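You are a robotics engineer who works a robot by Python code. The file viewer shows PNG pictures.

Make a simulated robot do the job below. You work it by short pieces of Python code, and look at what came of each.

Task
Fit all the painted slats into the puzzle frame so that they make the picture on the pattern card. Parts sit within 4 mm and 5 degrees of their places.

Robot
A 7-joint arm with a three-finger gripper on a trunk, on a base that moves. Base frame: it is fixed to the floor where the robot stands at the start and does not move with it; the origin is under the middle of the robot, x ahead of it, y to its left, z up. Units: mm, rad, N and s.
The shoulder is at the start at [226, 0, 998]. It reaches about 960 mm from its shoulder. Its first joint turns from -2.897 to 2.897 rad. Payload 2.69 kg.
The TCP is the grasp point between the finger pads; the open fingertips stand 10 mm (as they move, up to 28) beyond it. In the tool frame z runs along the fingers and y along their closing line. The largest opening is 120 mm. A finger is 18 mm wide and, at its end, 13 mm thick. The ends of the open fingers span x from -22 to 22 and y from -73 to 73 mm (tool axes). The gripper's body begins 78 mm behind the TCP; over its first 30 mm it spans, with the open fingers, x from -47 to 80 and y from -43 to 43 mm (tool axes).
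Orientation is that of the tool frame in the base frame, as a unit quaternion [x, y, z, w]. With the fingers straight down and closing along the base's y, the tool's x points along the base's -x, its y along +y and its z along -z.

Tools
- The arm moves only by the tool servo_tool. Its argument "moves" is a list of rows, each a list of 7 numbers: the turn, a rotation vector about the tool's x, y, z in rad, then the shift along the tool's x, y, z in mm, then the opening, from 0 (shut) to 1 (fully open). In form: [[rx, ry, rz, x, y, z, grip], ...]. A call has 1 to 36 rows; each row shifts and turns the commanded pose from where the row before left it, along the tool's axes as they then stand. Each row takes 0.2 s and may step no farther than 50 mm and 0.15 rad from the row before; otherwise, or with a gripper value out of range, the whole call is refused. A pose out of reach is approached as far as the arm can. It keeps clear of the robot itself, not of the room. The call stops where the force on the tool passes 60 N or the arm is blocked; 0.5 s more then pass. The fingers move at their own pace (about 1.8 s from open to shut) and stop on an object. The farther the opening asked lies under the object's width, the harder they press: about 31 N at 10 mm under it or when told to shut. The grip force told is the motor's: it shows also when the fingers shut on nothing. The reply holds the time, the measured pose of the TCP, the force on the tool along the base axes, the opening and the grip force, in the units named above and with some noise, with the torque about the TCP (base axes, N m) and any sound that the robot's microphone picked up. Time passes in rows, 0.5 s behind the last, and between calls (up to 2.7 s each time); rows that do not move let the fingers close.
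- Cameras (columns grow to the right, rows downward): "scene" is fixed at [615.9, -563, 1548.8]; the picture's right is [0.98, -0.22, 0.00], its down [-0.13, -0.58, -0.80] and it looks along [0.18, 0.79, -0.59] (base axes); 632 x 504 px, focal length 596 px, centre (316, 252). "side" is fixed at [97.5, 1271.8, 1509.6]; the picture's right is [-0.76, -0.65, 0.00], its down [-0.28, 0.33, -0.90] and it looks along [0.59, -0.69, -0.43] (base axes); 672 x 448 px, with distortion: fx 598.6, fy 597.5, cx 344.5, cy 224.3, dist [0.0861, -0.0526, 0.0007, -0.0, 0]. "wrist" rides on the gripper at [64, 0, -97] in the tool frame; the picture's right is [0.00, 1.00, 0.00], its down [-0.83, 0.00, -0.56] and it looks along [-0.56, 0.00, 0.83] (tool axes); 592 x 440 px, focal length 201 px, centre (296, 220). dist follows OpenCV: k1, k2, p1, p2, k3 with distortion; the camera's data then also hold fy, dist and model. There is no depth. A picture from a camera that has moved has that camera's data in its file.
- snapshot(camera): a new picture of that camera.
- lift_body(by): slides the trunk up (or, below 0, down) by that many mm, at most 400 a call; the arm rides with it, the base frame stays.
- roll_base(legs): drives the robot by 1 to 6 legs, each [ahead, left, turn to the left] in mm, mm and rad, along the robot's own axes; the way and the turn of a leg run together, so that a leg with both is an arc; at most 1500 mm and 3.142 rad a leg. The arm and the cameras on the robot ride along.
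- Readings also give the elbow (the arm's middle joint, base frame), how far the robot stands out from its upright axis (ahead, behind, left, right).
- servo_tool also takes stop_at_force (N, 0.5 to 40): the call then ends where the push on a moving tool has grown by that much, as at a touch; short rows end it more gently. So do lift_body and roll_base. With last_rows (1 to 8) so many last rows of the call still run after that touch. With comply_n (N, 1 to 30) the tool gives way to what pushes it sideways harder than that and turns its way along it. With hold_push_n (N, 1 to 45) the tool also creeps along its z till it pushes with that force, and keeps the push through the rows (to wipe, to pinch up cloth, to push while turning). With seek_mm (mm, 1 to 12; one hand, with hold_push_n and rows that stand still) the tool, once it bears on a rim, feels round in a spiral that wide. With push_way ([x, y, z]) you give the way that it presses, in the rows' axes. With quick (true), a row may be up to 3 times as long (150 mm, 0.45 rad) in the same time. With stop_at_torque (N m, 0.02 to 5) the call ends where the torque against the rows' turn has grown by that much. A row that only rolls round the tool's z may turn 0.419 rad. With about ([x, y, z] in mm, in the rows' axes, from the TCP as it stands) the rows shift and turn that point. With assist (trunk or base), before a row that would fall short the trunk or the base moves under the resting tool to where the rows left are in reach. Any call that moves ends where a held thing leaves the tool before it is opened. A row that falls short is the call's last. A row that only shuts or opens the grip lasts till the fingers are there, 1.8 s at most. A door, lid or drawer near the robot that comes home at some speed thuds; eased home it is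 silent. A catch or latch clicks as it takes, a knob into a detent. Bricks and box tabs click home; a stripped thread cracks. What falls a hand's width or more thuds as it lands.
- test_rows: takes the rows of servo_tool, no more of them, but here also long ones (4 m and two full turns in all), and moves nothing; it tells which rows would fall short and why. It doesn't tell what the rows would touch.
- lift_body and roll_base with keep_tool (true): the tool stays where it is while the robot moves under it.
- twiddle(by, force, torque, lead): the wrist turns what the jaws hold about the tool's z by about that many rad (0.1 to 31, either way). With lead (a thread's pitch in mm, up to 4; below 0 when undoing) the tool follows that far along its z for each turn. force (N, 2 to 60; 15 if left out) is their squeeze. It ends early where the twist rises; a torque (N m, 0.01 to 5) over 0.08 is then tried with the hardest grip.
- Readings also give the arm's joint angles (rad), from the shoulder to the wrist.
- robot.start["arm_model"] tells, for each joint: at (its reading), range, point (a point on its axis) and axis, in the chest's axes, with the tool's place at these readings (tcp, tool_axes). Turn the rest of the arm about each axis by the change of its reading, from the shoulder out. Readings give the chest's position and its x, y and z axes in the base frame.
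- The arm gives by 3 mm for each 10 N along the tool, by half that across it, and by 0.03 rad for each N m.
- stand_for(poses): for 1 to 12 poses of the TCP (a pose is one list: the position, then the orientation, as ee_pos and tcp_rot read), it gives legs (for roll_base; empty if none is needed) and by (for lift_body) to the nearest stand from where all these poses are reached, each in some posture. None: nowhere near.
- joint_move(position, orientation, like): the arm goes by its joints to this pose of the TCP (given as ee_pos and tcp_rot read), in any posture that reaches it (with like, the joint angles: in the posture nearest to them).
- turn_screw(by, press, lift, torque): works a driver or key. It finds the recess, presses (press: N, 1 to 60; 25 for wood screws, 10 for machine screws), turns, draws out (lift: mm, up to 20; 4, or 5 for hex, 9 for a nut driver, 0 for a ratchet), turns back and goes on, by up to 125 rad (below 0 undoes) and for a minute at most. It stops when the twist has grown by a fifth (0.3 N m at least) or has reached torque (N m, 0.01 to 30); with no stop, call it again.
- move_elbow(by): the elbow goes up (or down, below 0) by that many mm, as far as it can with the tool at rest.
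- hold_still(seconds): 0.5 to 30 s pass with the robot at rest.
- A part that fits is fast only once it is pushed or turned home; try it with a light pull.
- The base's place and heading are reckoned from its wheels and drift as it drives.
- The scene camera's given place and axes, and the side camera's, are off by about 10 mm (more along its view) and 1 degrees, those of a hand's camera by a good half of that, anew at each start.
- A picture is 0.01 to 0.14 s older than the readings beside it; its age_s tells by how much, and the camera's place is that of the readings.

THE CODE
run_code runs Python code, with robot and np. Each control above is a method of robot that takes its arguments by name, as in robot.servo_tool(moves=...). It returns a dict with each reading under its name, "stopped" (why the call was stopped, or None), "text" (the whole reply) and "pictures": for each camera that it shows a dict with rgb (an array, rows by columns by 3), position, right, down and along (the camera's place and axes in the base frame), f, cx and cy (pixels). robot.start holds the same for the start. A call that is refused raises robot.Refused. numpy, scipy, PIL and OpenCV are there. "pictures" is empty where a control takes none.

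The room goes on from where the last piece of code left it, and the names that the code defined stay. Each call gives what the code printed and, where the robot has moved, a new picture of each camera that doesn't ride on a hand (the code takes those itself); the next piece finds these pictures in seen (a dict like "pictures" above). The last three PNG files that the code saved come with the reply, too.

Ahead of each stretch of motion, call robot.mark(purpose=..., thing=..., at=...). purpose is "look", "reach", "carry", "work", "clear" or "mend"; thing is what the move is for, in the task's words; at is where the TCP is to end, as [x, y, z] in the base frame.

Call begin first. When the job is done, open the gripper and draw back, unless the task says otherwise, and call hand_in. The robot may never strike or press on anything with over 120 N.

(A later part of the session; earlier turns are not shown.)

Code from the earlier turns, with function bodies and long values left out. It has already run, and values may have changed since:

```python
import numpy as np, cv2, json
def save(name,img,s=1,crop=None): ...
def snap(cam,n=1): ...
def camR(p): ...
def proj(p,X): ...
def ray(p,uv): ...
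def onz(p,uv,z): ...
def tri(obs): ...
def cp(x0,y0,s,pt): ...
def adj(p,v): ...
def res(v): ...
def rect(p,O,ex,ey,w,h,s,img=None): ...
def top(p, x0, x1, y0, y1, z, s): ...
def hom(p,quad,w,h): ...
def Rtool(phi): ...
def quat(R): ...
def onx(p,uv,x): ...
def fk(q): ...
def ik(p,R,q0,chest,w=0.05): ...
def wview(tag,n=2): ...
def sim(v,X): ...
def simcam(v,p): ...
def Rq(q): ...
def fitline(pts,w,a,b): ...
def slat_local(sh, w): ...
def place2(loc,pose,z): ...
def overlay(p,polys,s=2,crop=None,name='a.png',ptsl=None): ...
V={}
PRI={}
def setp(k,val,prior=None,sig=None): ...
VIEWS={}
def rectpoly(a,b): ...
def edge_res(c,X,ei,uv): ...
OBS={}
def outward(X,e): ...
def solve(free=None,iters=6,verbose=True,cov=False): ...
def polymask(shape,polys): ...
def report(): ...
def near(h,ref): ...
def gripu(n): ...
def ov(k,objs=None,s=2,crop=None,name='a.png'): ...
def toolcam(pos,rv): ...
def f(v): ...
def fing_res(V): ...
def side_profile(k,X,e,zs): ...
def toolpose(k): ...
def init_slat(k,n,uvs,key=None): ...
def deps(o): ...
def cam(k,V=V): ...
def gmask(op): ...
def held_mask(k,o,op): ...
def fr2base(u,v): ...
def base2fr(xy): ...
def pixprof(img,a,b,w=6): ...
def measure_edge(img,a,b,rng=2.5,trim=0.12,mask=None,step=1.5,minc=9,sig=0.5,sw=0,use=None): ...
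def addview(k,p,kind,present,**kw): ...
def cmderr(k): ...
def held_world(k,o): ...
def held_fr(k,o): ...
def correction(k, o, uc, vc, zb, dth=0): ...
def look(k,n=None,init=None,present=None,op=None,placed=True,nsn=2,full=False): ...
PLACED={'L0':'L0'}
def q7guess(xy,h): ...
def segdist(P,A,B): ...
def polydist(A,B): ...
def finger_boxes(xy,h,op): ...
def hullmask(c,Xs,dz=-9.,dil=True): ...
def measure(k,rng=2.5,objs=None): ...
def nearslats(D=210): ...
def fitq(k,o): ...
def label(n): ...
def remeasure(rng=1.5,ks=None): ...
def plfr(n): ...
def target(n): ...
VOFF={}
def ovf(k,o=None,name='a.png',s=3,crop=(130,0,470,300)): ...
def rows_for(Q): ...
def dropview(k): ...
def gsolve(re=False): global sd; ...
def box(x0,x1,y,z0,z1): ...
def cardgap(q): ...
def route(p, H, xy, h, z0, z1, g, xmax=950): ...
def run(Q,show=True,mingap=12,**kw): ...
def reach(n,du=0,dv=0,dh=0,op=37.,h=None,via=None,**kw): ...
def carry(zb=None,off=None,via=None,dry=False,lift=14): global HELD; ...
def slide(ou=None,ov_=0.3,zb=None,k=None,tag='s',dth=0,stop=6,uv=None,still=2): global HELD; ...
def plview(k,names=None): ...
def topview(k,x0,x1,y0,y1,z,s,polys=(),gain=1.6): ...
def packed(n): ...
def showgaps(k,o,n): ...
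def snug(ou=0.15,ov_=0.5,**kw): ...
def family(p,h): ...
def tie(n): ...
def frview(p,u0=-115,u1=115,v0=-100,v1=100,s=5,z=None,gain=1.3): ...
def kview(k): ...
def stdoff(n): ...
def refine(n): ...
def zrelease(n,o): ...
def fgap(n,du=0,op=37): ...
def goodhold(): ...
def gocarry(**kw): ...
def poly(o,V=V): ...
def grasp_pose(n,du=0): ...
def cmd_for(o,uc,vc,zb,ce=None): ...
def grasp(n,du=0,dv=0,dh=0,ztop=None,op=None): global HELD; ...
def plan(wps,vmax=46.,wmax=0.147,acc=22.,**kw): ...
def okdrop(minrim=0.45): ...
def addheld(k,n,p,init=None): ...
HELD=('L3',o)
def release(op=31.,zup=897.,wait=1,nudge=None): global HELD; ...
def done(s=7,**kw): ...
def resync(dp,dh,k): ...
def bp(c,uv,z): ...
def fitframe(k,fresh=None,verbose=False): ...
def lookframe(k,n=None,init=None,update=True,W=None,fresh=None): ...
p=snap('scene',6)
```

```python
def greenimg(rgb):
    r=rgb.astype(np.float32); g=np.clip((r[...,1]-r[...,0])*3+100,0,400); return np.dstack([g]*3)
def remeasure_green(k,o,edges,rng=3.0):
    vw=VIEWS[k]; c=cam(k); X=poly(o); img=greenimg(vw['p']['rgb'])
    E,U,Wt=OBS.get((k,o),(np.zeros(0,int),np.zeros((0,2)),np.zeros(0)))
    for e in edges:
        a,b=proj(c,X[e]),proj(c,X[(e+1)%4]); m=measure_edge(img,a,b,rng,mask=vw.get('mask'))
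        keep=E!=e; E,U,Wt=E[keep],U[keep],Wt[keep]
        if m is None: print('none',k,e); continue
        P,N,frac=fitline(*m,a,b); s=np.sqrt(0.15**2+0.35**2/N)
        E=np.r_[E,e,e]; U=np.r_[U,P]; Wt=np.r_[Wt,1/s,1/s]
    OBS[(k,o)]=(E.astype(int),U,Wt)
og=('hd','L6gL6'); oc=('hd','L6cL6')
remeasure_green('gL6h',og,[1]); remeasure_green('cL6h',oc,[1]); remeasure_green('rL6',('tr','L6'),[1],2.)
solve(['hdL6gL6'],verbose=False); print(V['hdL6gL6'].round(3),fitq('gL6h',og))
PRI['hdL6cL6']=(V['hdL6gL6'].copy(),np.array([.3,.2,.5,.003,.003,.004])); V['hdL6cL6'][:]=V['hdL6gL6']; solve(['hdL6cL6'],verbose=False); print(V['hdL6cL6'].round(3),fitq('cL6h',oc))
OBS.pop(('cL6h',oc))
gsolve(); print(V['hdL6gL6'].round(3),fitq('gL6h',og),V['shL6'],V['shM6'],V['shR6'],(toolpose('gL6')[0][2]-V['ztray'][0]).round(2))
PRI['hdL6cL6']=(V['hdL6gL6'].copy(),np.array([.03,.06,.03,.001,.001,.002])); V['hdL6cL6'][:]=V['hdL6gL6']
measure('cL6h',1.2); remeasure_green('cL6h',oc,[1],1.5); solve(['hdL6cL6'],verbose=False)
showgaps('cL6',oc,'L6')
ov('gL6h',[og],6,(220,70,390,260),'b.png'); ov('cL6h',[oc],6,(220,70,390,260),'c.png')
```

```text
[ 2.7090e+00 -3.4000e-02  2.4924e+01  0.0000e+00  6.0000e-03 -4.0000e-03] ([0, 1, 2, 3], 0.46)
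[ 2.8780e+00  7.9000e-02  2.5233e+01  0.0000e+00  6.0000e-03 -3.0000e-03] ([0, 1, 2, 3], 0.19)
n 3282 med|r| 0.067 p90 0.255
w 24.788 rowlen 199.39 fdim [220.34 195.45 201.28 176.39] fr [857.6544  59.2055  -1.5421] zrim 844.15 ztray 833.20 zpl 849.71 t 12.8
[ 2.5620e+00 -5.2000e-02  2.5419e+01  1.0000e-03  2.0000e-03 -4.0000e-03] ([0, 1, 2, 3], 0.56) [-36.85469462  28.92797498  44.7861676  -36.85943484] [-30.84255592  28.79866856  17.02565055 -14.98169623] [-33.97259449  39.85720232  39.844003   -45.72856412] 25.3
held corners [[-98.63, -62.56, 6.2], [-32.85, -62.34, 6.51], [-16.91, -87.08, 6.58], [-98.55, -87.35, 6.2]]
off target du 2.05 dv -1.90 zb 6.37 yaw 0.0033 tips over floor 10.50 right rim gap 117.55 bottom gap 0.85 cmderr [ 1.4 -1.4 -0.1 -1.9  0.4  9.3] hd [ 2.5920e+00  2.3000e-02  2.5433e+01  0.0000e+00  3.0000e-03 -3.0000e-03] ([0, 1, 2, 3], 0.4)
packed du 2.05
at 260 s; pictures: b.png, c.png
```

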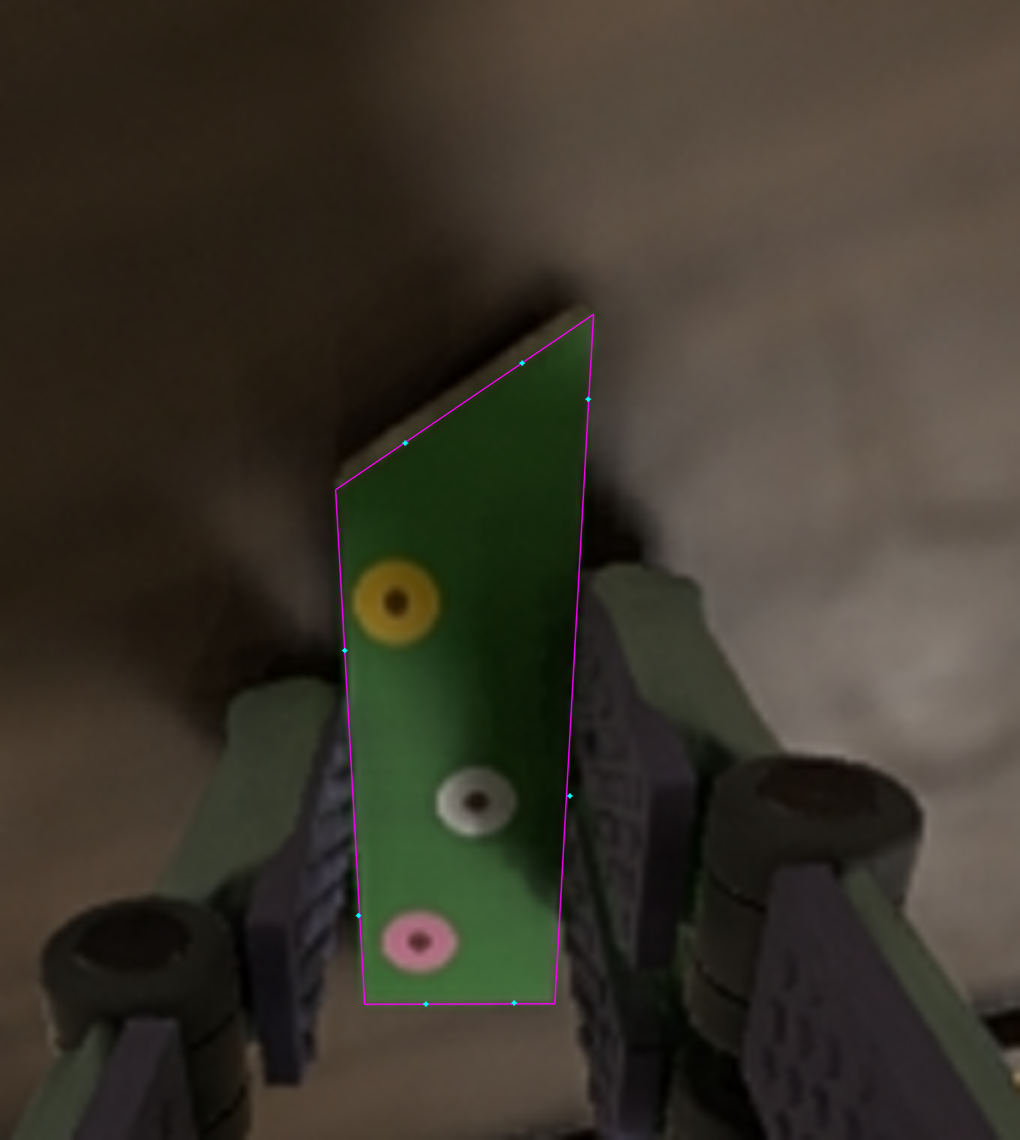

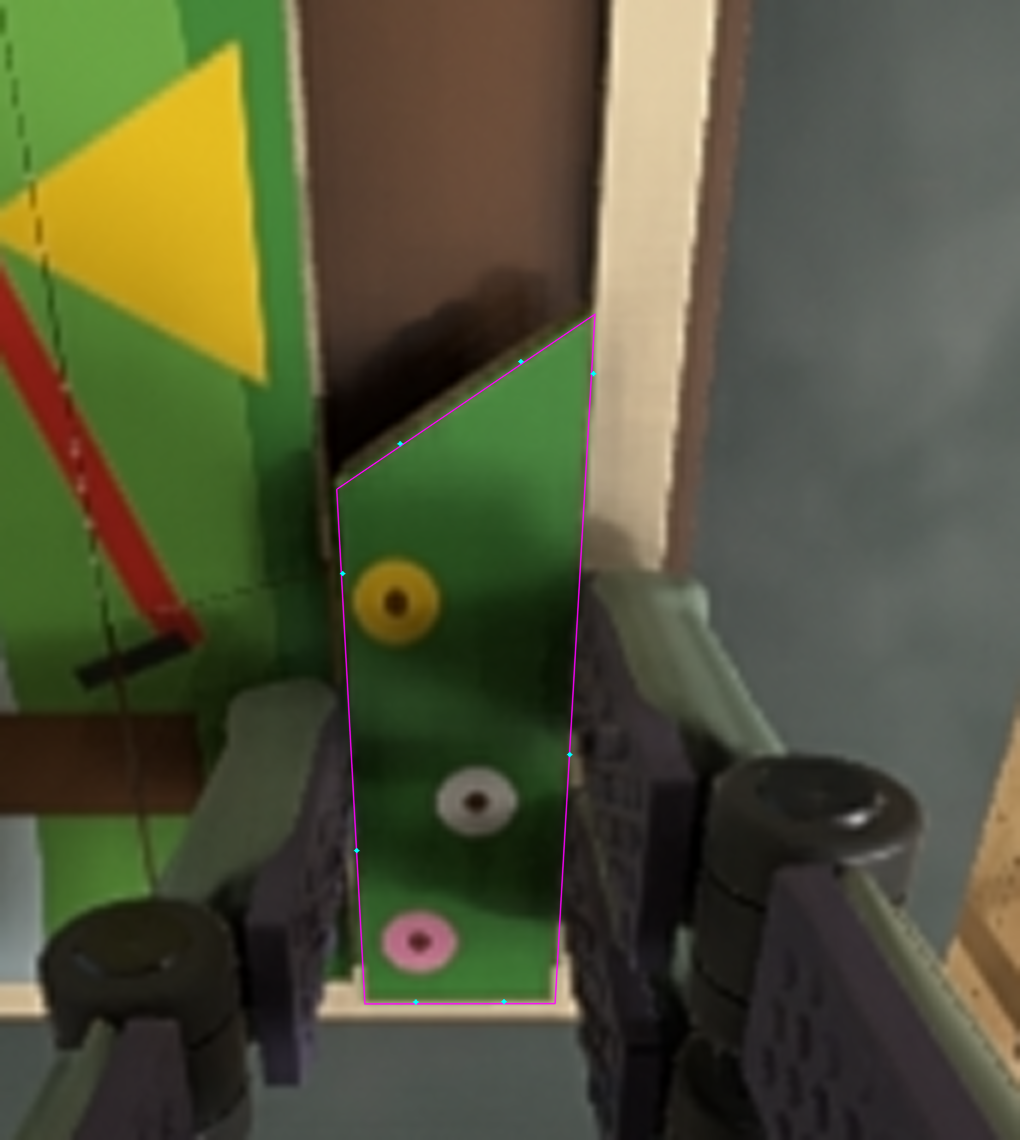

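```python
for n in ('L5','M5','R5'): print(n,plfr(n).round(1).tolist())
snug(ou=-0.75,ov_=-0.1)
```

```text
L5 [[-99.6, -35.9], [-48.8, -35.9], [-42.8, -60.7], [-99.6, -60.7]]
M5 [[-49.7, -34.8], [36.1, -34.5], [22.4, -59.4], [-43.6, -59.6]]
R5 [[37.9, -35.4], [100.5, -34.9], [100.7, -59.7], [24.3, -60.3]]
move [ 1.773  1.351 -0.855 -0.003]
t 260.7 rows 4 pos [784.6, 123.4, 880.8] err [ 3.1 -0.7  0.1] rot [-0.004 -0.001  0.003] F [0.5, -0.2, -0.5] open 24.6 12.4 q [-0.2   1.96  1.35  1.86  1.14  1.65 -0.17] elb [ 801.  481. 1072.]  
meanF [-0.25, 0.06, -0.46] torque [-0.01, 0.03, 0.01]
held corners [[-100.49, -60.72, 4.82], [-34.71, -61.09, 5.28], [-18.99, -85.97, 5.35], [-100.64, -85.51, 4.78]]
off target du 0.08 dv -0.40 zb 5.06 yaw -0.0056 tips over floor 9.17 right rim gap 119.64 bottom gap 2.23 cmderr [ 0.9 -0.7 -0.6 -4.5 -1.2  2.1] hd [ 2.5700e+00 -7.2000e-02  2.5423e+01  1.0000e-03  3.0000e-03 -5.0000e-03] ([0, 1, 2, 3], 0.47)
packed du 0.07
at 261 s; pictures: scene, side, a.png
```

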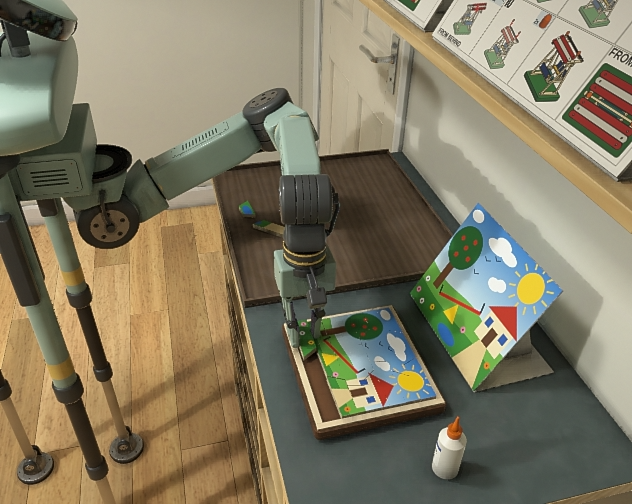

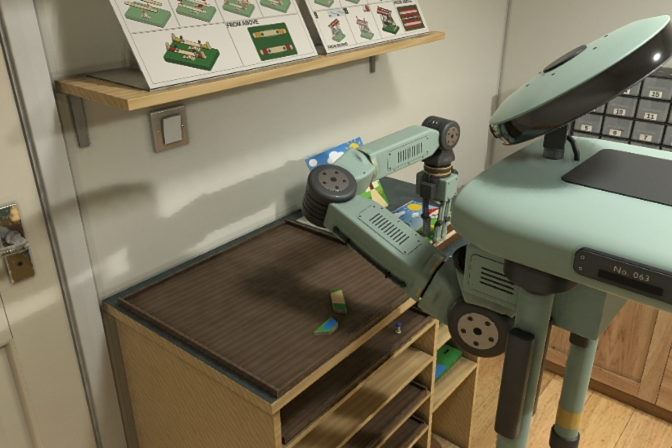

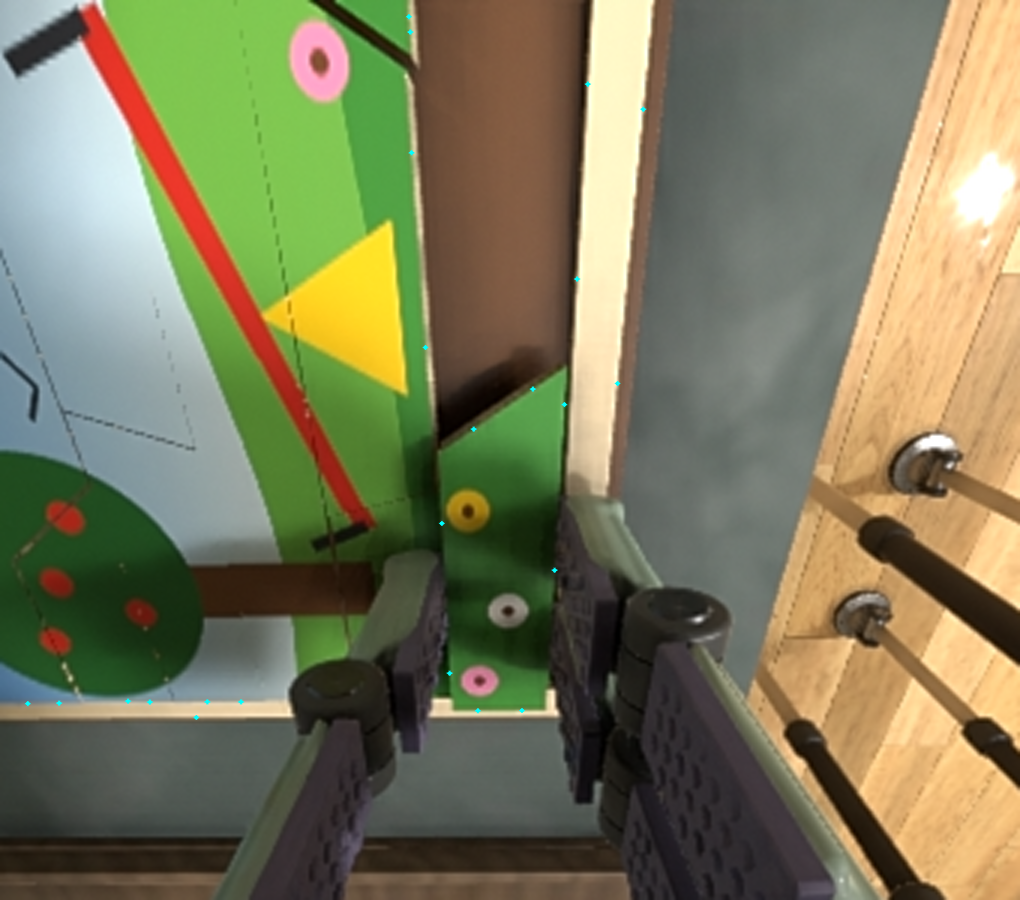

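```python
snug(ou=-0.85,ov_=-0.3,tag='t',still=1,zb=5.4)
H=held_fr(HELD[1][1][2:],HELD[1]); print('left gap',H[:,0].min()+V['fdim'][2]/2)
if H[:,0].min()+V['fdim'][2]/2>0.4 and okdrop(): done()
```

```text
move [ 0.103 -0.773  0.342  0.006]
t 261.3 rows 2 pos [782.3, 121.6, 880.2] err [ 0.7 -1.8 -0.9] rot [-0.004 -0.001  0.006] F [1.0, -0.3, -0.4] open 24.6 12.1 q [-0.2   1.96  1.36  1.85  1.14  1.65 -0.18] elb [ 806.  482. 1071.]  
meanF None torque [0.03, -0.05, -0.01]
held corners [[-99.58, -61.45, 4.92], [-33.8, -61.17, 5.36], [-17.83, -85.89, 5.45], [-99.48, -86.24, 4.89]]
off target du 1.11 dv -0.76 zb 5.15 yaw 0.0042 tips over floor 9.27 right rim gap 118.48 bottom gap 1.96 cmderr [ 0.5 -0.9 -0.9 -4.3 -0.6  6.4] hd [ 2.5690e+00 -7.5000e-02  2.5423e+01  1.0000e-03  3.0000e-03 -4.0000e-03] ([0, 1, 2, 3], 0.43)
packed du 1.11
left gap 1.06284767874223
t 262.7 rows 4 pos [782.6, 122.5, 897.7] err [ 1.  -0.9  0.7] rot [-0.006 -0.003  0.006] F [0.0, -0.3, -0.7] open 31.2 0.2 q [-0.2   1.98  1.33  1.83  1.12  1.68 -0.17] elb [ 799.  482. 1077.]  
placed [[-98.47, -62.84], [-32.69, -63.02], [-16.89, -87.85], [-98.54, -87.63]] ([1, 2, 3], 0.19) half [100.64  88.19]
n 3386 med|r| 0.066 p90 0.247
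w 24.788 rowlen 199.37 fdim [220.34 195.44 201.28 176.39] fr [857.6656  59.2272  -1.5421] zrim 844.18 ztray 833.24 zpl 849.75 t 13.4
at 263 s; pictures: scene, side, a.png, b.png
```

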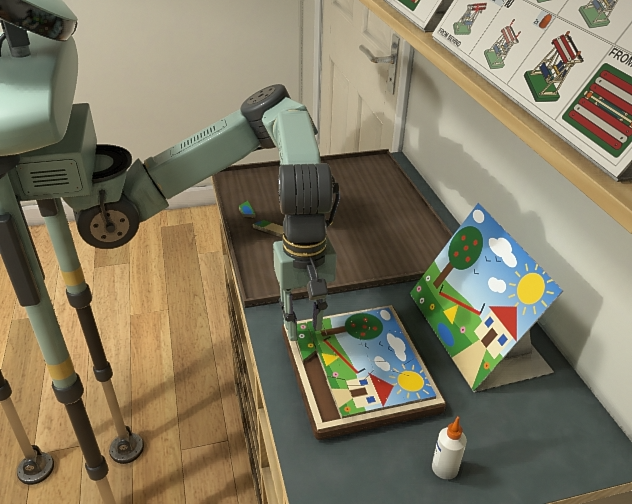

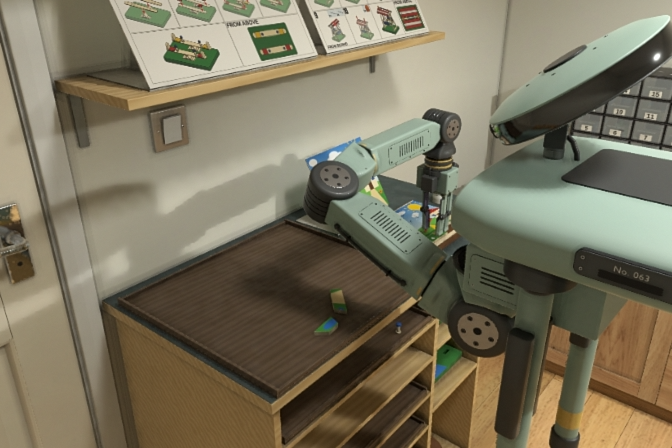

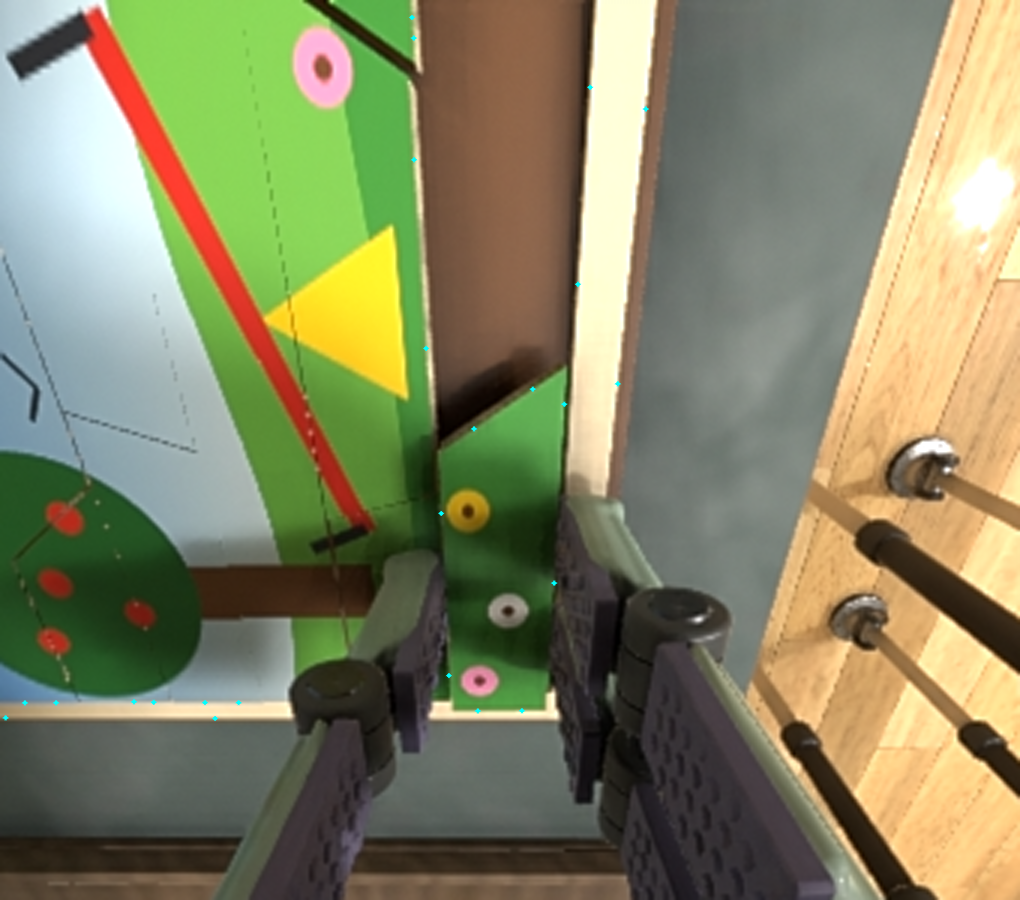

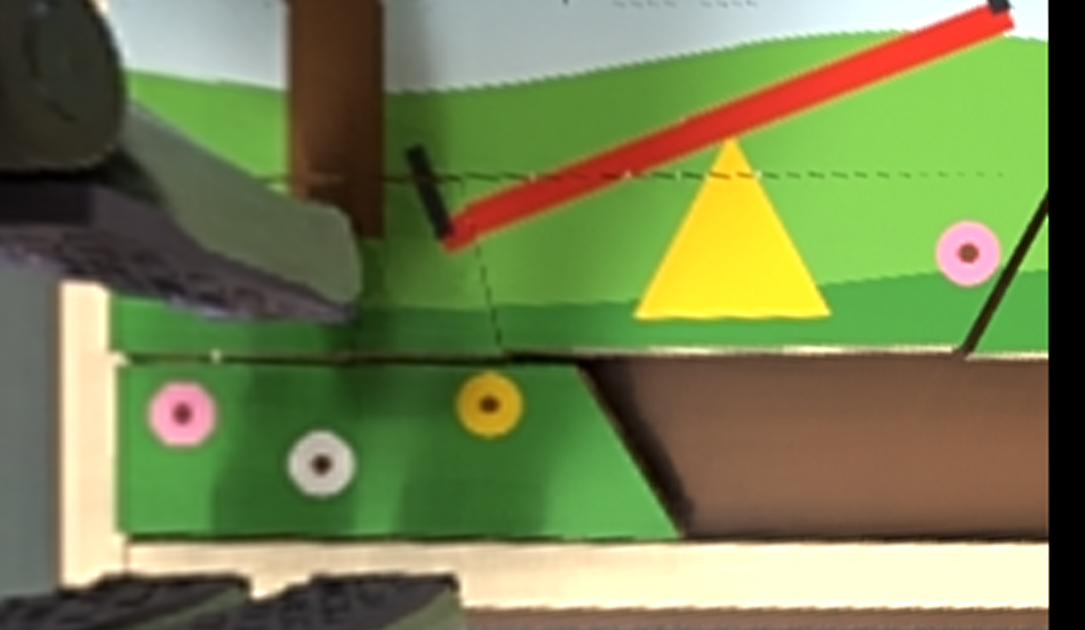

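```python
print(fgap('M6')); reach('M6',h=np.radians(278)); refine('M6')
p=snap('scene',6); save('b.png',cv2.resize(np.clip(p['rgb'][300:440,280:455],0,255).astype(np.uint8),None,fx=6,fy=6,interpolation=cv2.INTER_CUBIC))
xy,h=grasp_pose('M6'); save('c.png',topview('rM6',680,800,490,610,824.5,6,polys=finger_boxes(xy,h,37)))
```

```text
(np.float64(42.1), 'R6')
t 265.7 rows 13 pos [748.0, 549.5, 880.0] err [ 0.8 -0.1  0.7] rot [ 0.    -0.003  0.005] F [0.8, -0.4, -0.5] open 37.4 0.0 q [-1.58  1.8   1.05  2.34  1.04  1.76  0.55] elb [ 498.  798. 1030.]  
fit ([0, 1, 2, 3], 0.69) cmderr [-0.2 -0.3 -0.3 -0.4 -3.6  2.2] camd [-1.3 -0.4 -1.1]
n 3368 med|r| 0.066 p90 0.246
w 24.786 rowlen 199.35 fdim [220.34 195.44 201.29 176.39] fr [857.6672  59.2328  -1.5421] zrim 844.18 ztray 833.25 zpl 849.76 t 13.4
M6 [-30.83  28.81  17.   -14.98] ([0, 1, 2, 3], 0.68) [-0.1 -0.3 -0.2 -0.4 -3.6  2.2]
at 266 s; pictures: scene, side, a.png, b.png, c.png
```

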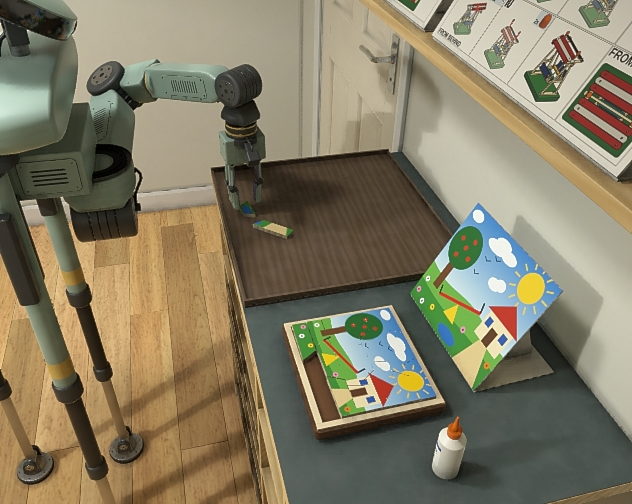

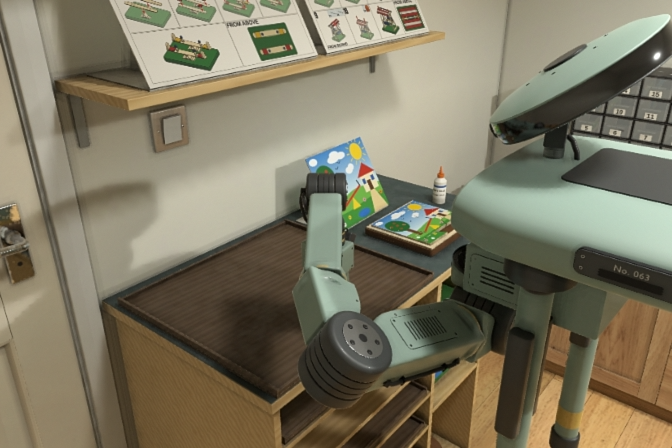

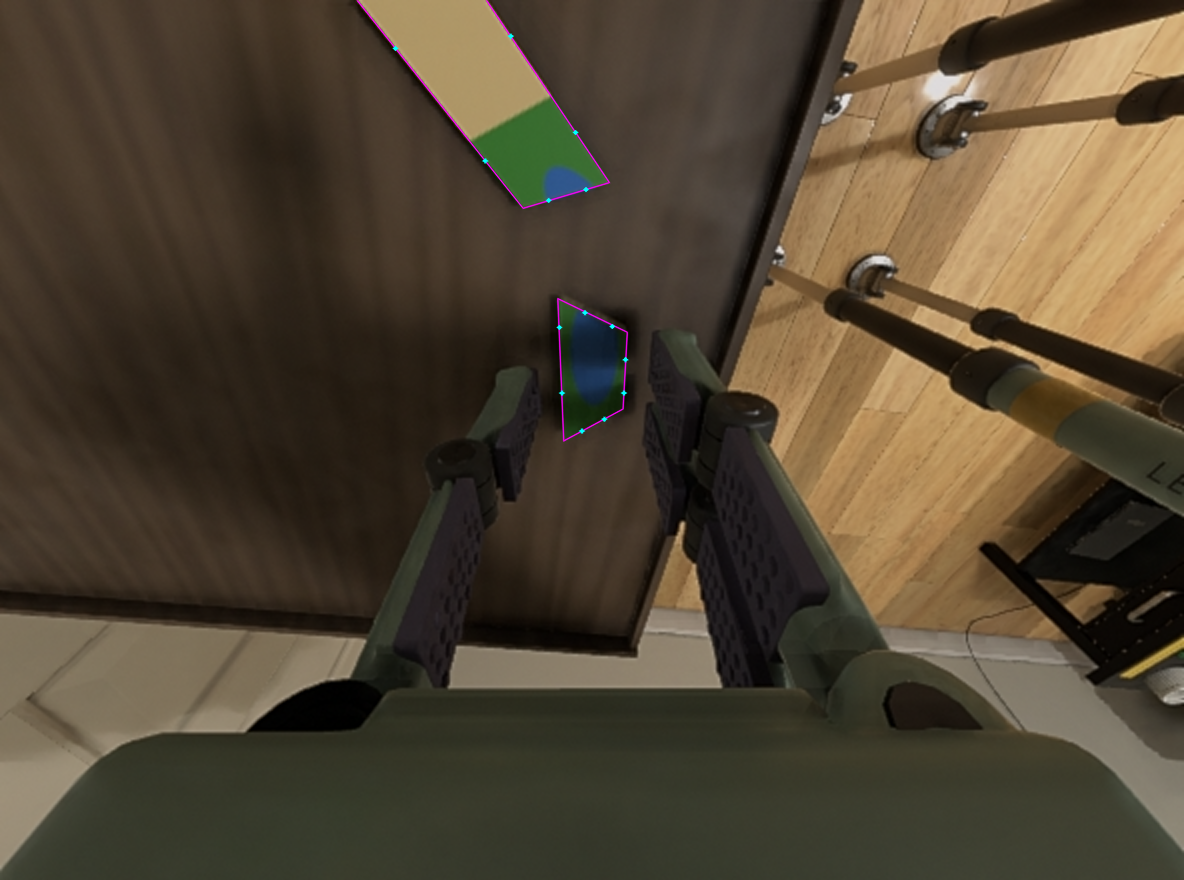

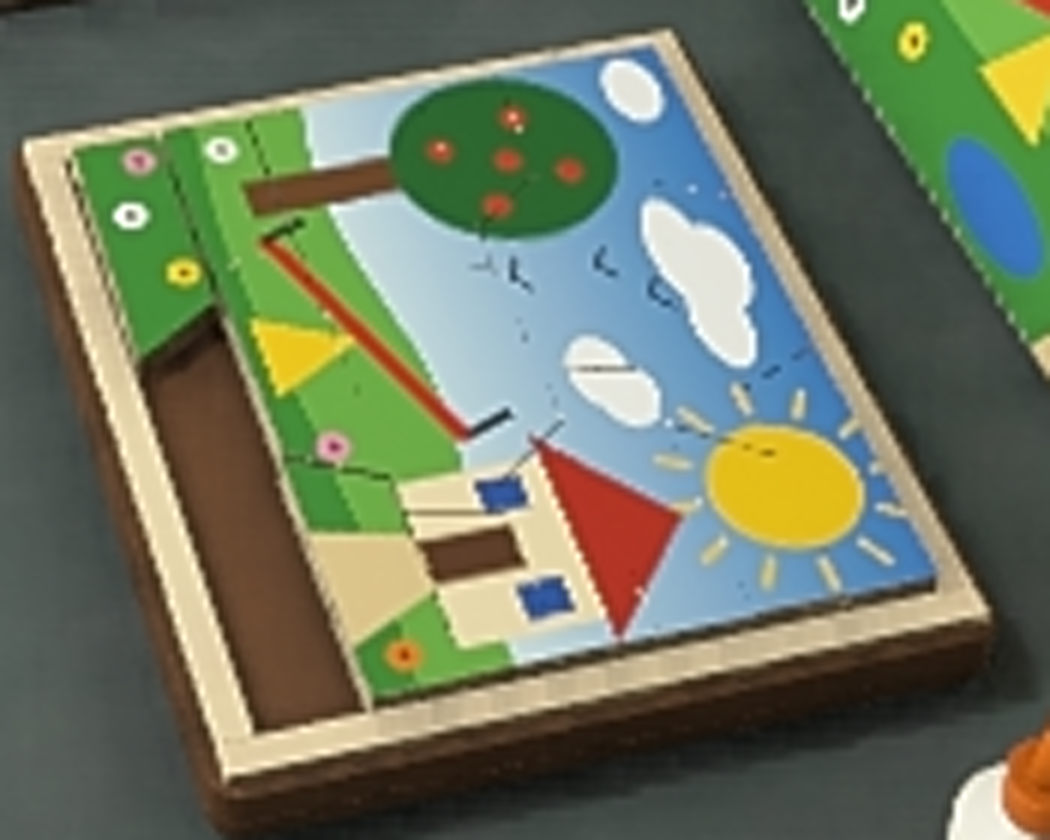

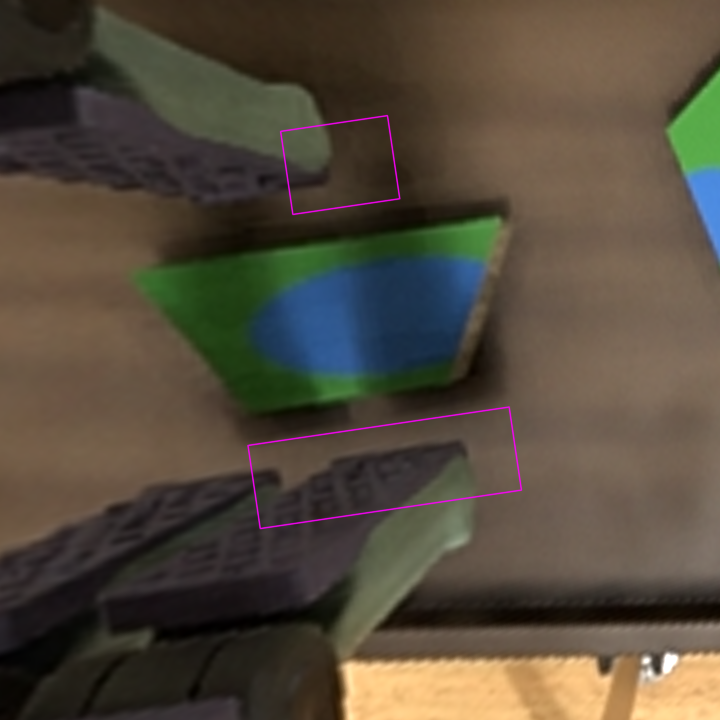

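```python
grasp('M6')
n,og=HELD; print(OBS[('gM6h',og)][1].round(2).tolist()); v0=V['hd'+og[1]].copy()
remeasure_green('gM6h',og,[0,1,2,3],2.5); print(OBS[('gM6h',og)][1].round(2).tolist())
solve(['hd'+og[1]],verbose=False); print(v0.round(3),V['hd'+og[1]].round(3),fitq('gM6h',og))
c=cam('gM6h'); overlay(c|{'rgb':np.clip(VIEWS['gM6h']['p']['rgb']*2.2,0,255)},[poly(og)],6,(220,70,390,260),'b.png',list(OBS[('gM6h',og)][1]))
```

```text
t 267.7 rows 6 pos [747.4, 548.4, 858.8] err [ 0.  -1.5 -1. ] rot [ 0.003 -0.005  0.005] F [-0.8, 0.2, -0.3] open 24.9 13.4 q [-1.59  1.78  1.09  2.37  1.08  1.74  0.54] elb [ 494.  801. 1020.]  
held [-2.4040e+00 -1.7200e-01  2.7002e+01 -0.0000e+00  3.0000e-03 -2.0000e-03] ([0, 1, 2, 3], 0.43) cmderr [-1.4 -0.9 -0.7  1.1 -1.7  4.8] ztop by tray 25.92
n 3382 med|r| 0.066 p90 0.246
w 24.787 rowlen 199.34 fdim [220.34 195.44 201.29 176.39] fr [857.6667  59.2341  -1.5422] zrim 844.18 ztray 833.24 zpl 849.76 t 12.7
fused [-2.0850e+00 -1.5900e-01  2.6345e+01 -0.0000e+00  5.0000e-03 -1.0000e-03]
[[279.71, 219.04], [276.92, 168.13], [289.57, 165.35], [305.38, 172.64], [314.98, 192.56], [313.96, 205.53], [305.51, 221.95], [292.07, 228.91]]
[[279.61, 217.05], [277.84, 182.29], [285.7, 163.3], [302.97, 171.58], [314.95, 190.0], [313.96, 206.1], [303.36, 222.81], [288.87, 230.59]]
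[-2.0850e+00 -1.5900e-01  2.6345e+01 -0.0000e+00  5.0000e-03 -1.0000e-03] [-2.1310e+00 -1.3600e-01  2.6338e+01 -0.0000e+00  4.0000e-03  3.0000e-03] ([0, 1, 2, 3], 0.45)
at 268 s; pictures: scene, side, a.png, b.png
```

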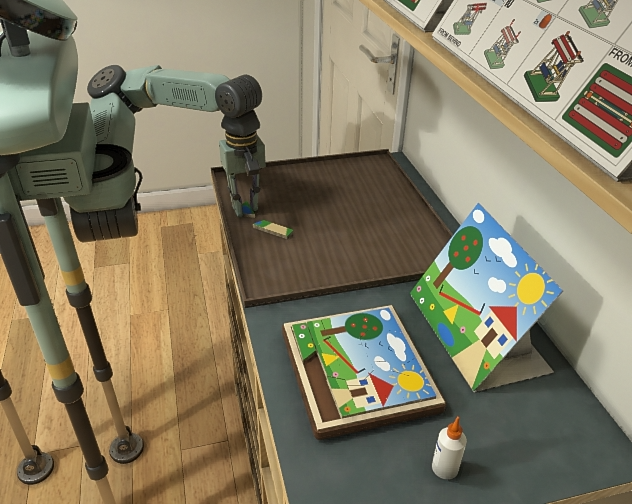

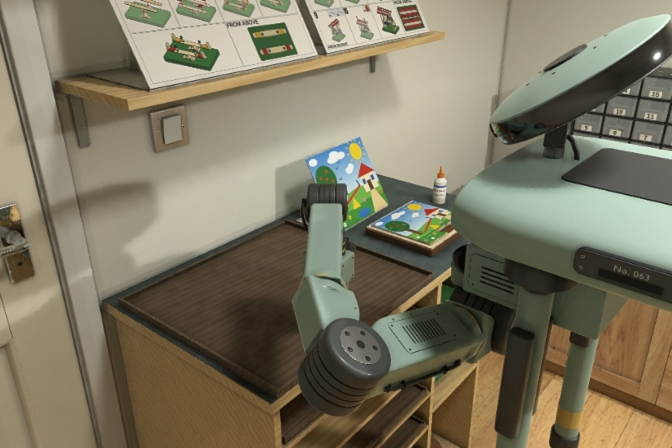

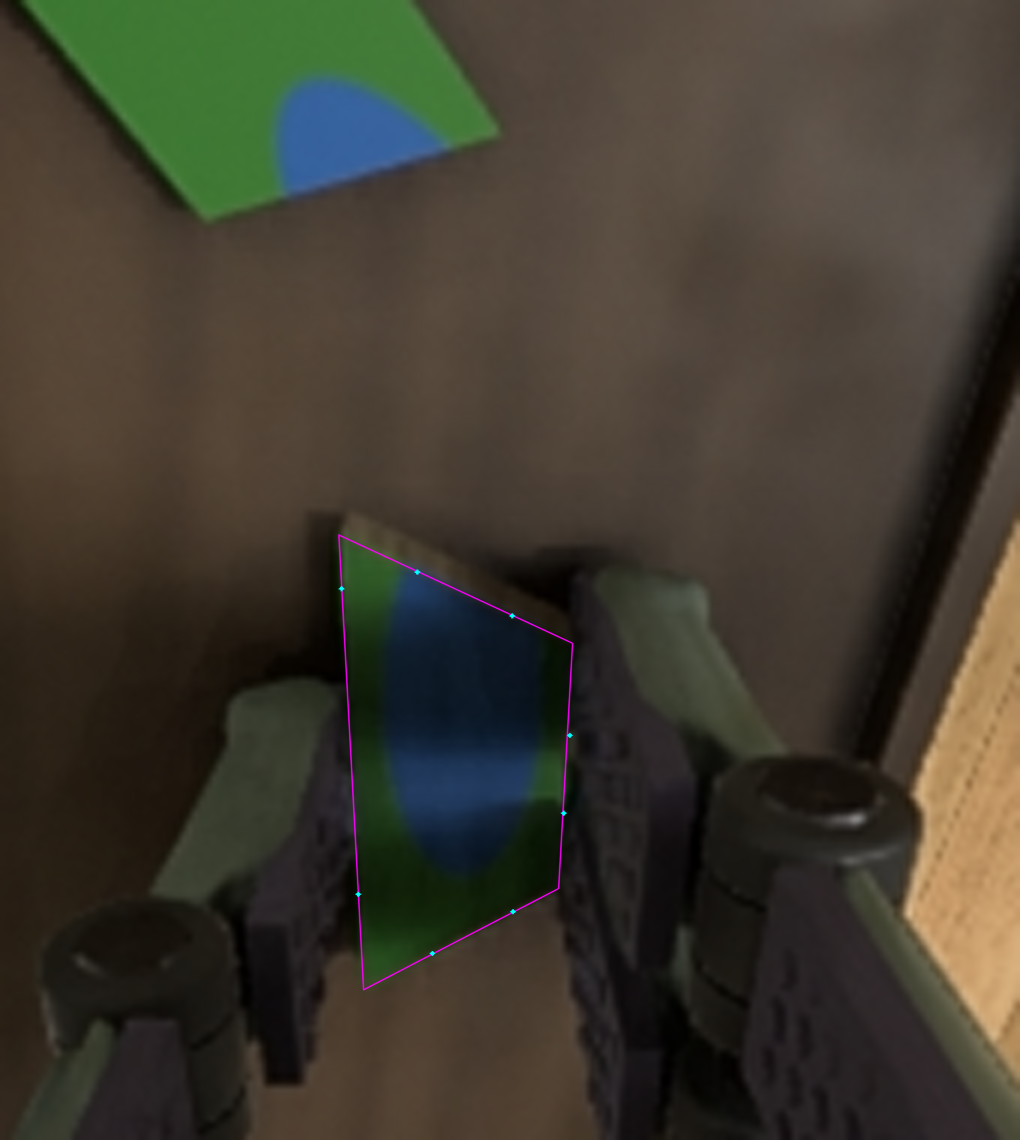

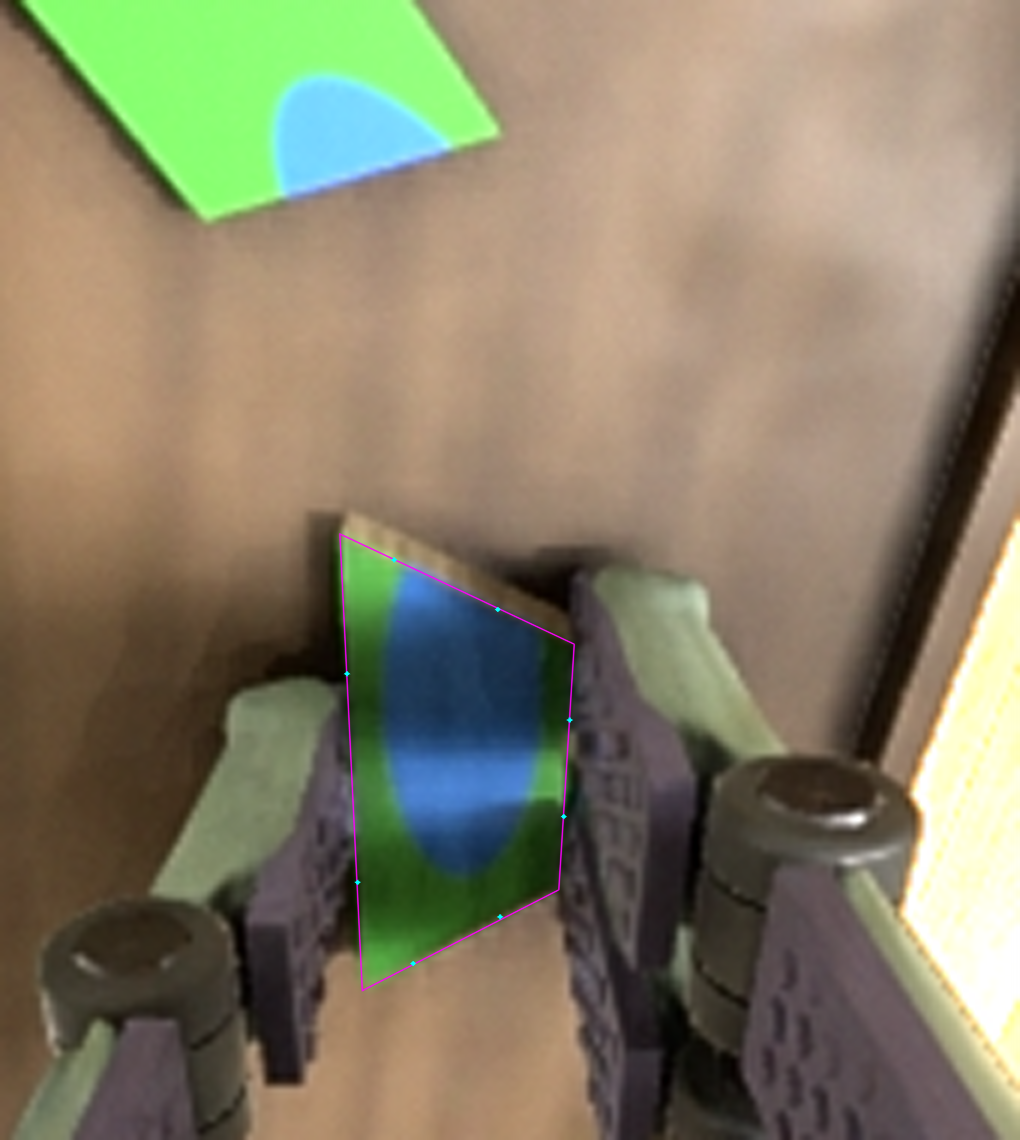

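```python
print(target('M6'),packed('M6'),stdoff('M6')); gocarry()
```

```text
(np.float64(-3.513924168892249), np.float64(-72.91900210471063), np.float64(0.6402067175897286)) -4.053194793364458 (np.float64(5.683895237836756), np.float64(-3.314185163142541))
t 271.6 rows 18 pos [784.0, 52.2, 881.9] err [ 2.6 -0.6  0.1] rot [-0.001  0.001  0.006] F [-0.3, 0.7, -0.1] open 24.9 12.9 q [ 0.01  1.98  1.44  1.65  1.15  1.65 -0.17] elb [ 801.  413. 1074.]  
held corners [[-30.2, -62.43, 5.56], [29.4, -62.26, 5.99], [17.63, -87.08, 5.94], [-14.26, -87.17, 5.71]]
off target du 4.19 dv -1.82 zb 5.80 yaw 0.0029 tips over floor 10.84 right rim gap 71.24 bottom gap 1.02 cmderr [ 1.6  1.6  0.  -3.6  1.2  2.7] hd [-2.1320e+00 -1.4100e-01  2.6339e+01 -0.0000e+00  4.0000e-03  2.0000e-03] ([0, 1, 2, 3], 0.7)
packed du 4.70
at 272 s; pictures: scene, side, c.png, a.png
```

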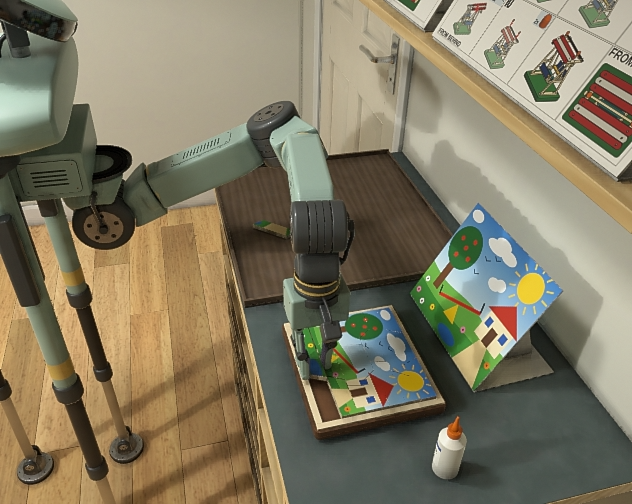

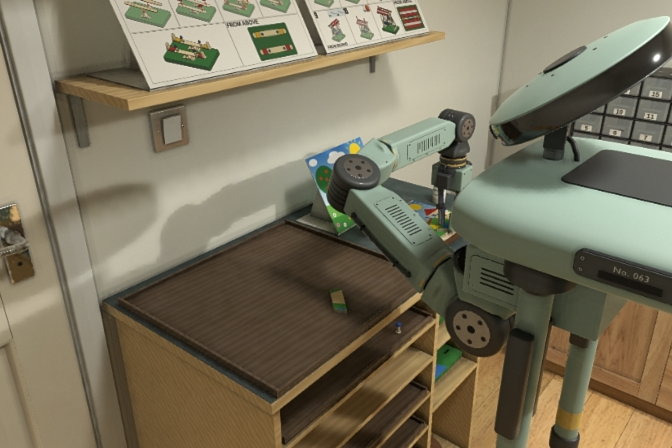

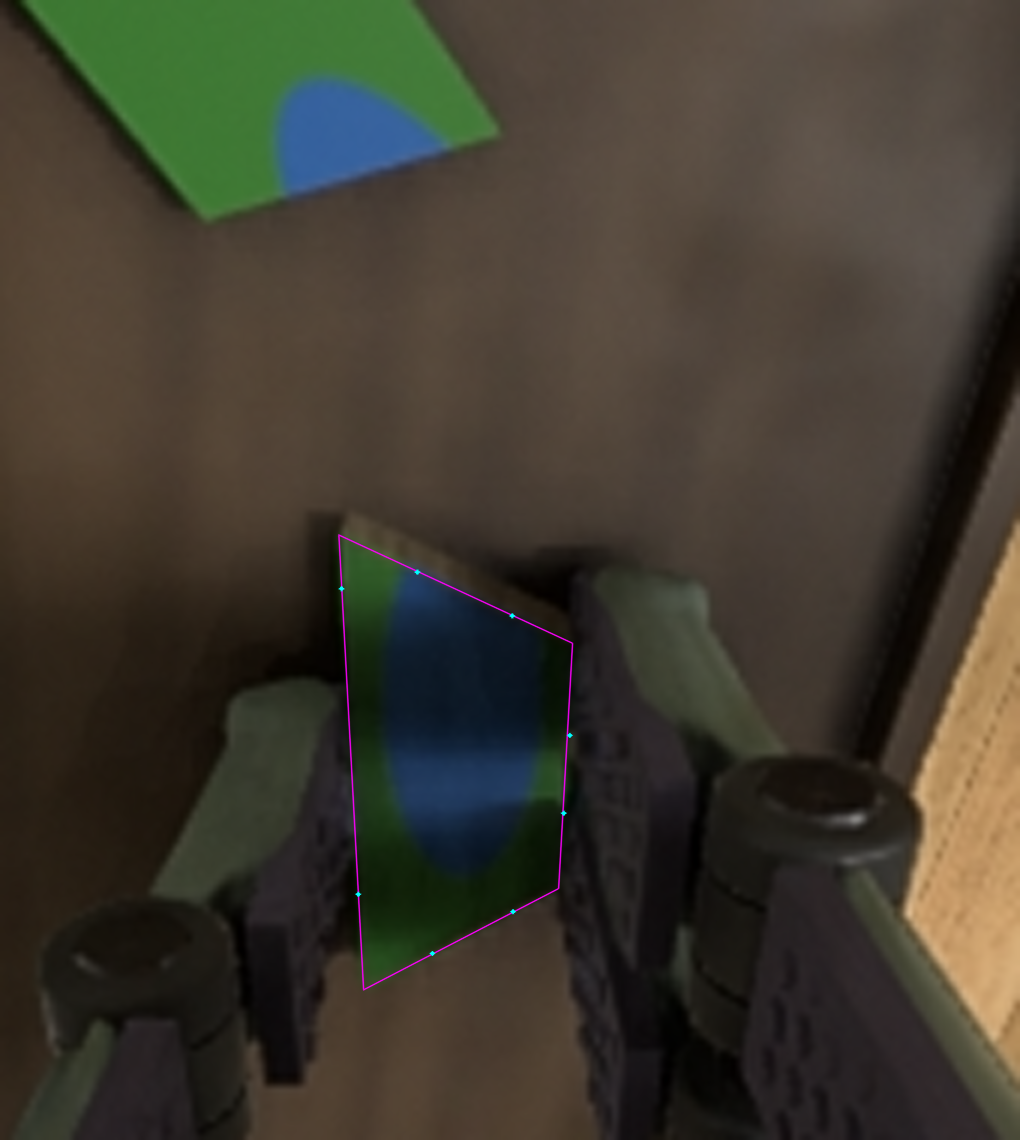

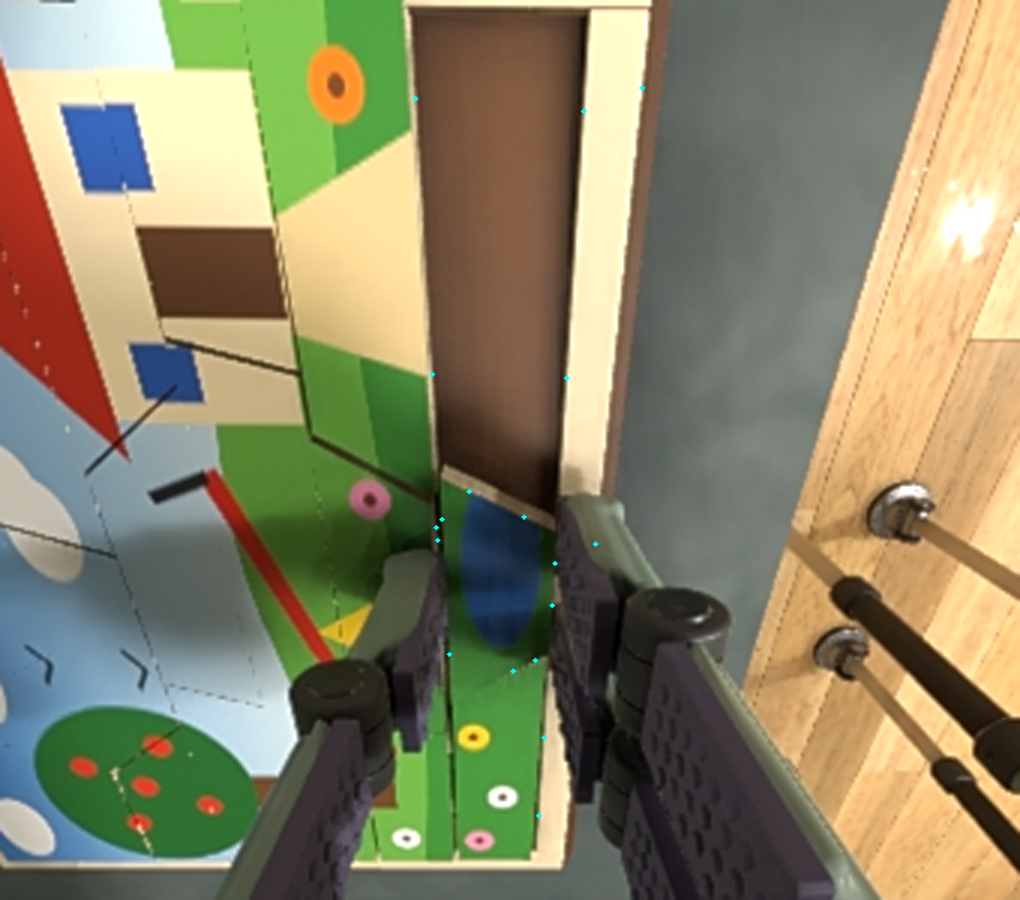

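```python
k='cM6'
for x in [x for x in OBS if x[0]==k]: print(x[1],fitq(k,x[1]))
ov(k,[('fo',''),('fi','')]+[('pl',PLACED[n]) for n in('L6','L5','R5','L4')],4,(130,0,400,310),'b.png')
fitframe(k,verbose=True); print(V['cam'+k].round(3))
m=VIEWS[k]['mask']; save('c.png',np.where(m[...,None],VIEWS[k]['p']['rgb']*0.4+[80,0,0],VIEWS[k]['p']['rgb']).astype(np.uint8))
```

```text
('fo', '') ([2], 0.15)
('fi', '') ([2], 0.03)
('pl', 'L0cM6') ([0], 0.03)
('pl', 'M0cM6') ([0], 0.03)
('pl', 'R0cM6') ([0], 0.06)
('pl', 'M5cM6') ([2], 0.94)
('pl', 'R5cM6') ([2], 0.67)
('pl', 'L6cM6') ([2], 0.01)
12.4 read [1.6 1.6 0. ]
6.7 cmd [0.5 1.6 0.7]
12.4 cmdlow [1.6 1.6 0. ]
12.4 read [1.6 1.6 0. ]
[-0.555 -0.013  0.844  0.     0.001 -0.002]
at 272 s; pictures: b.png, c.png
```

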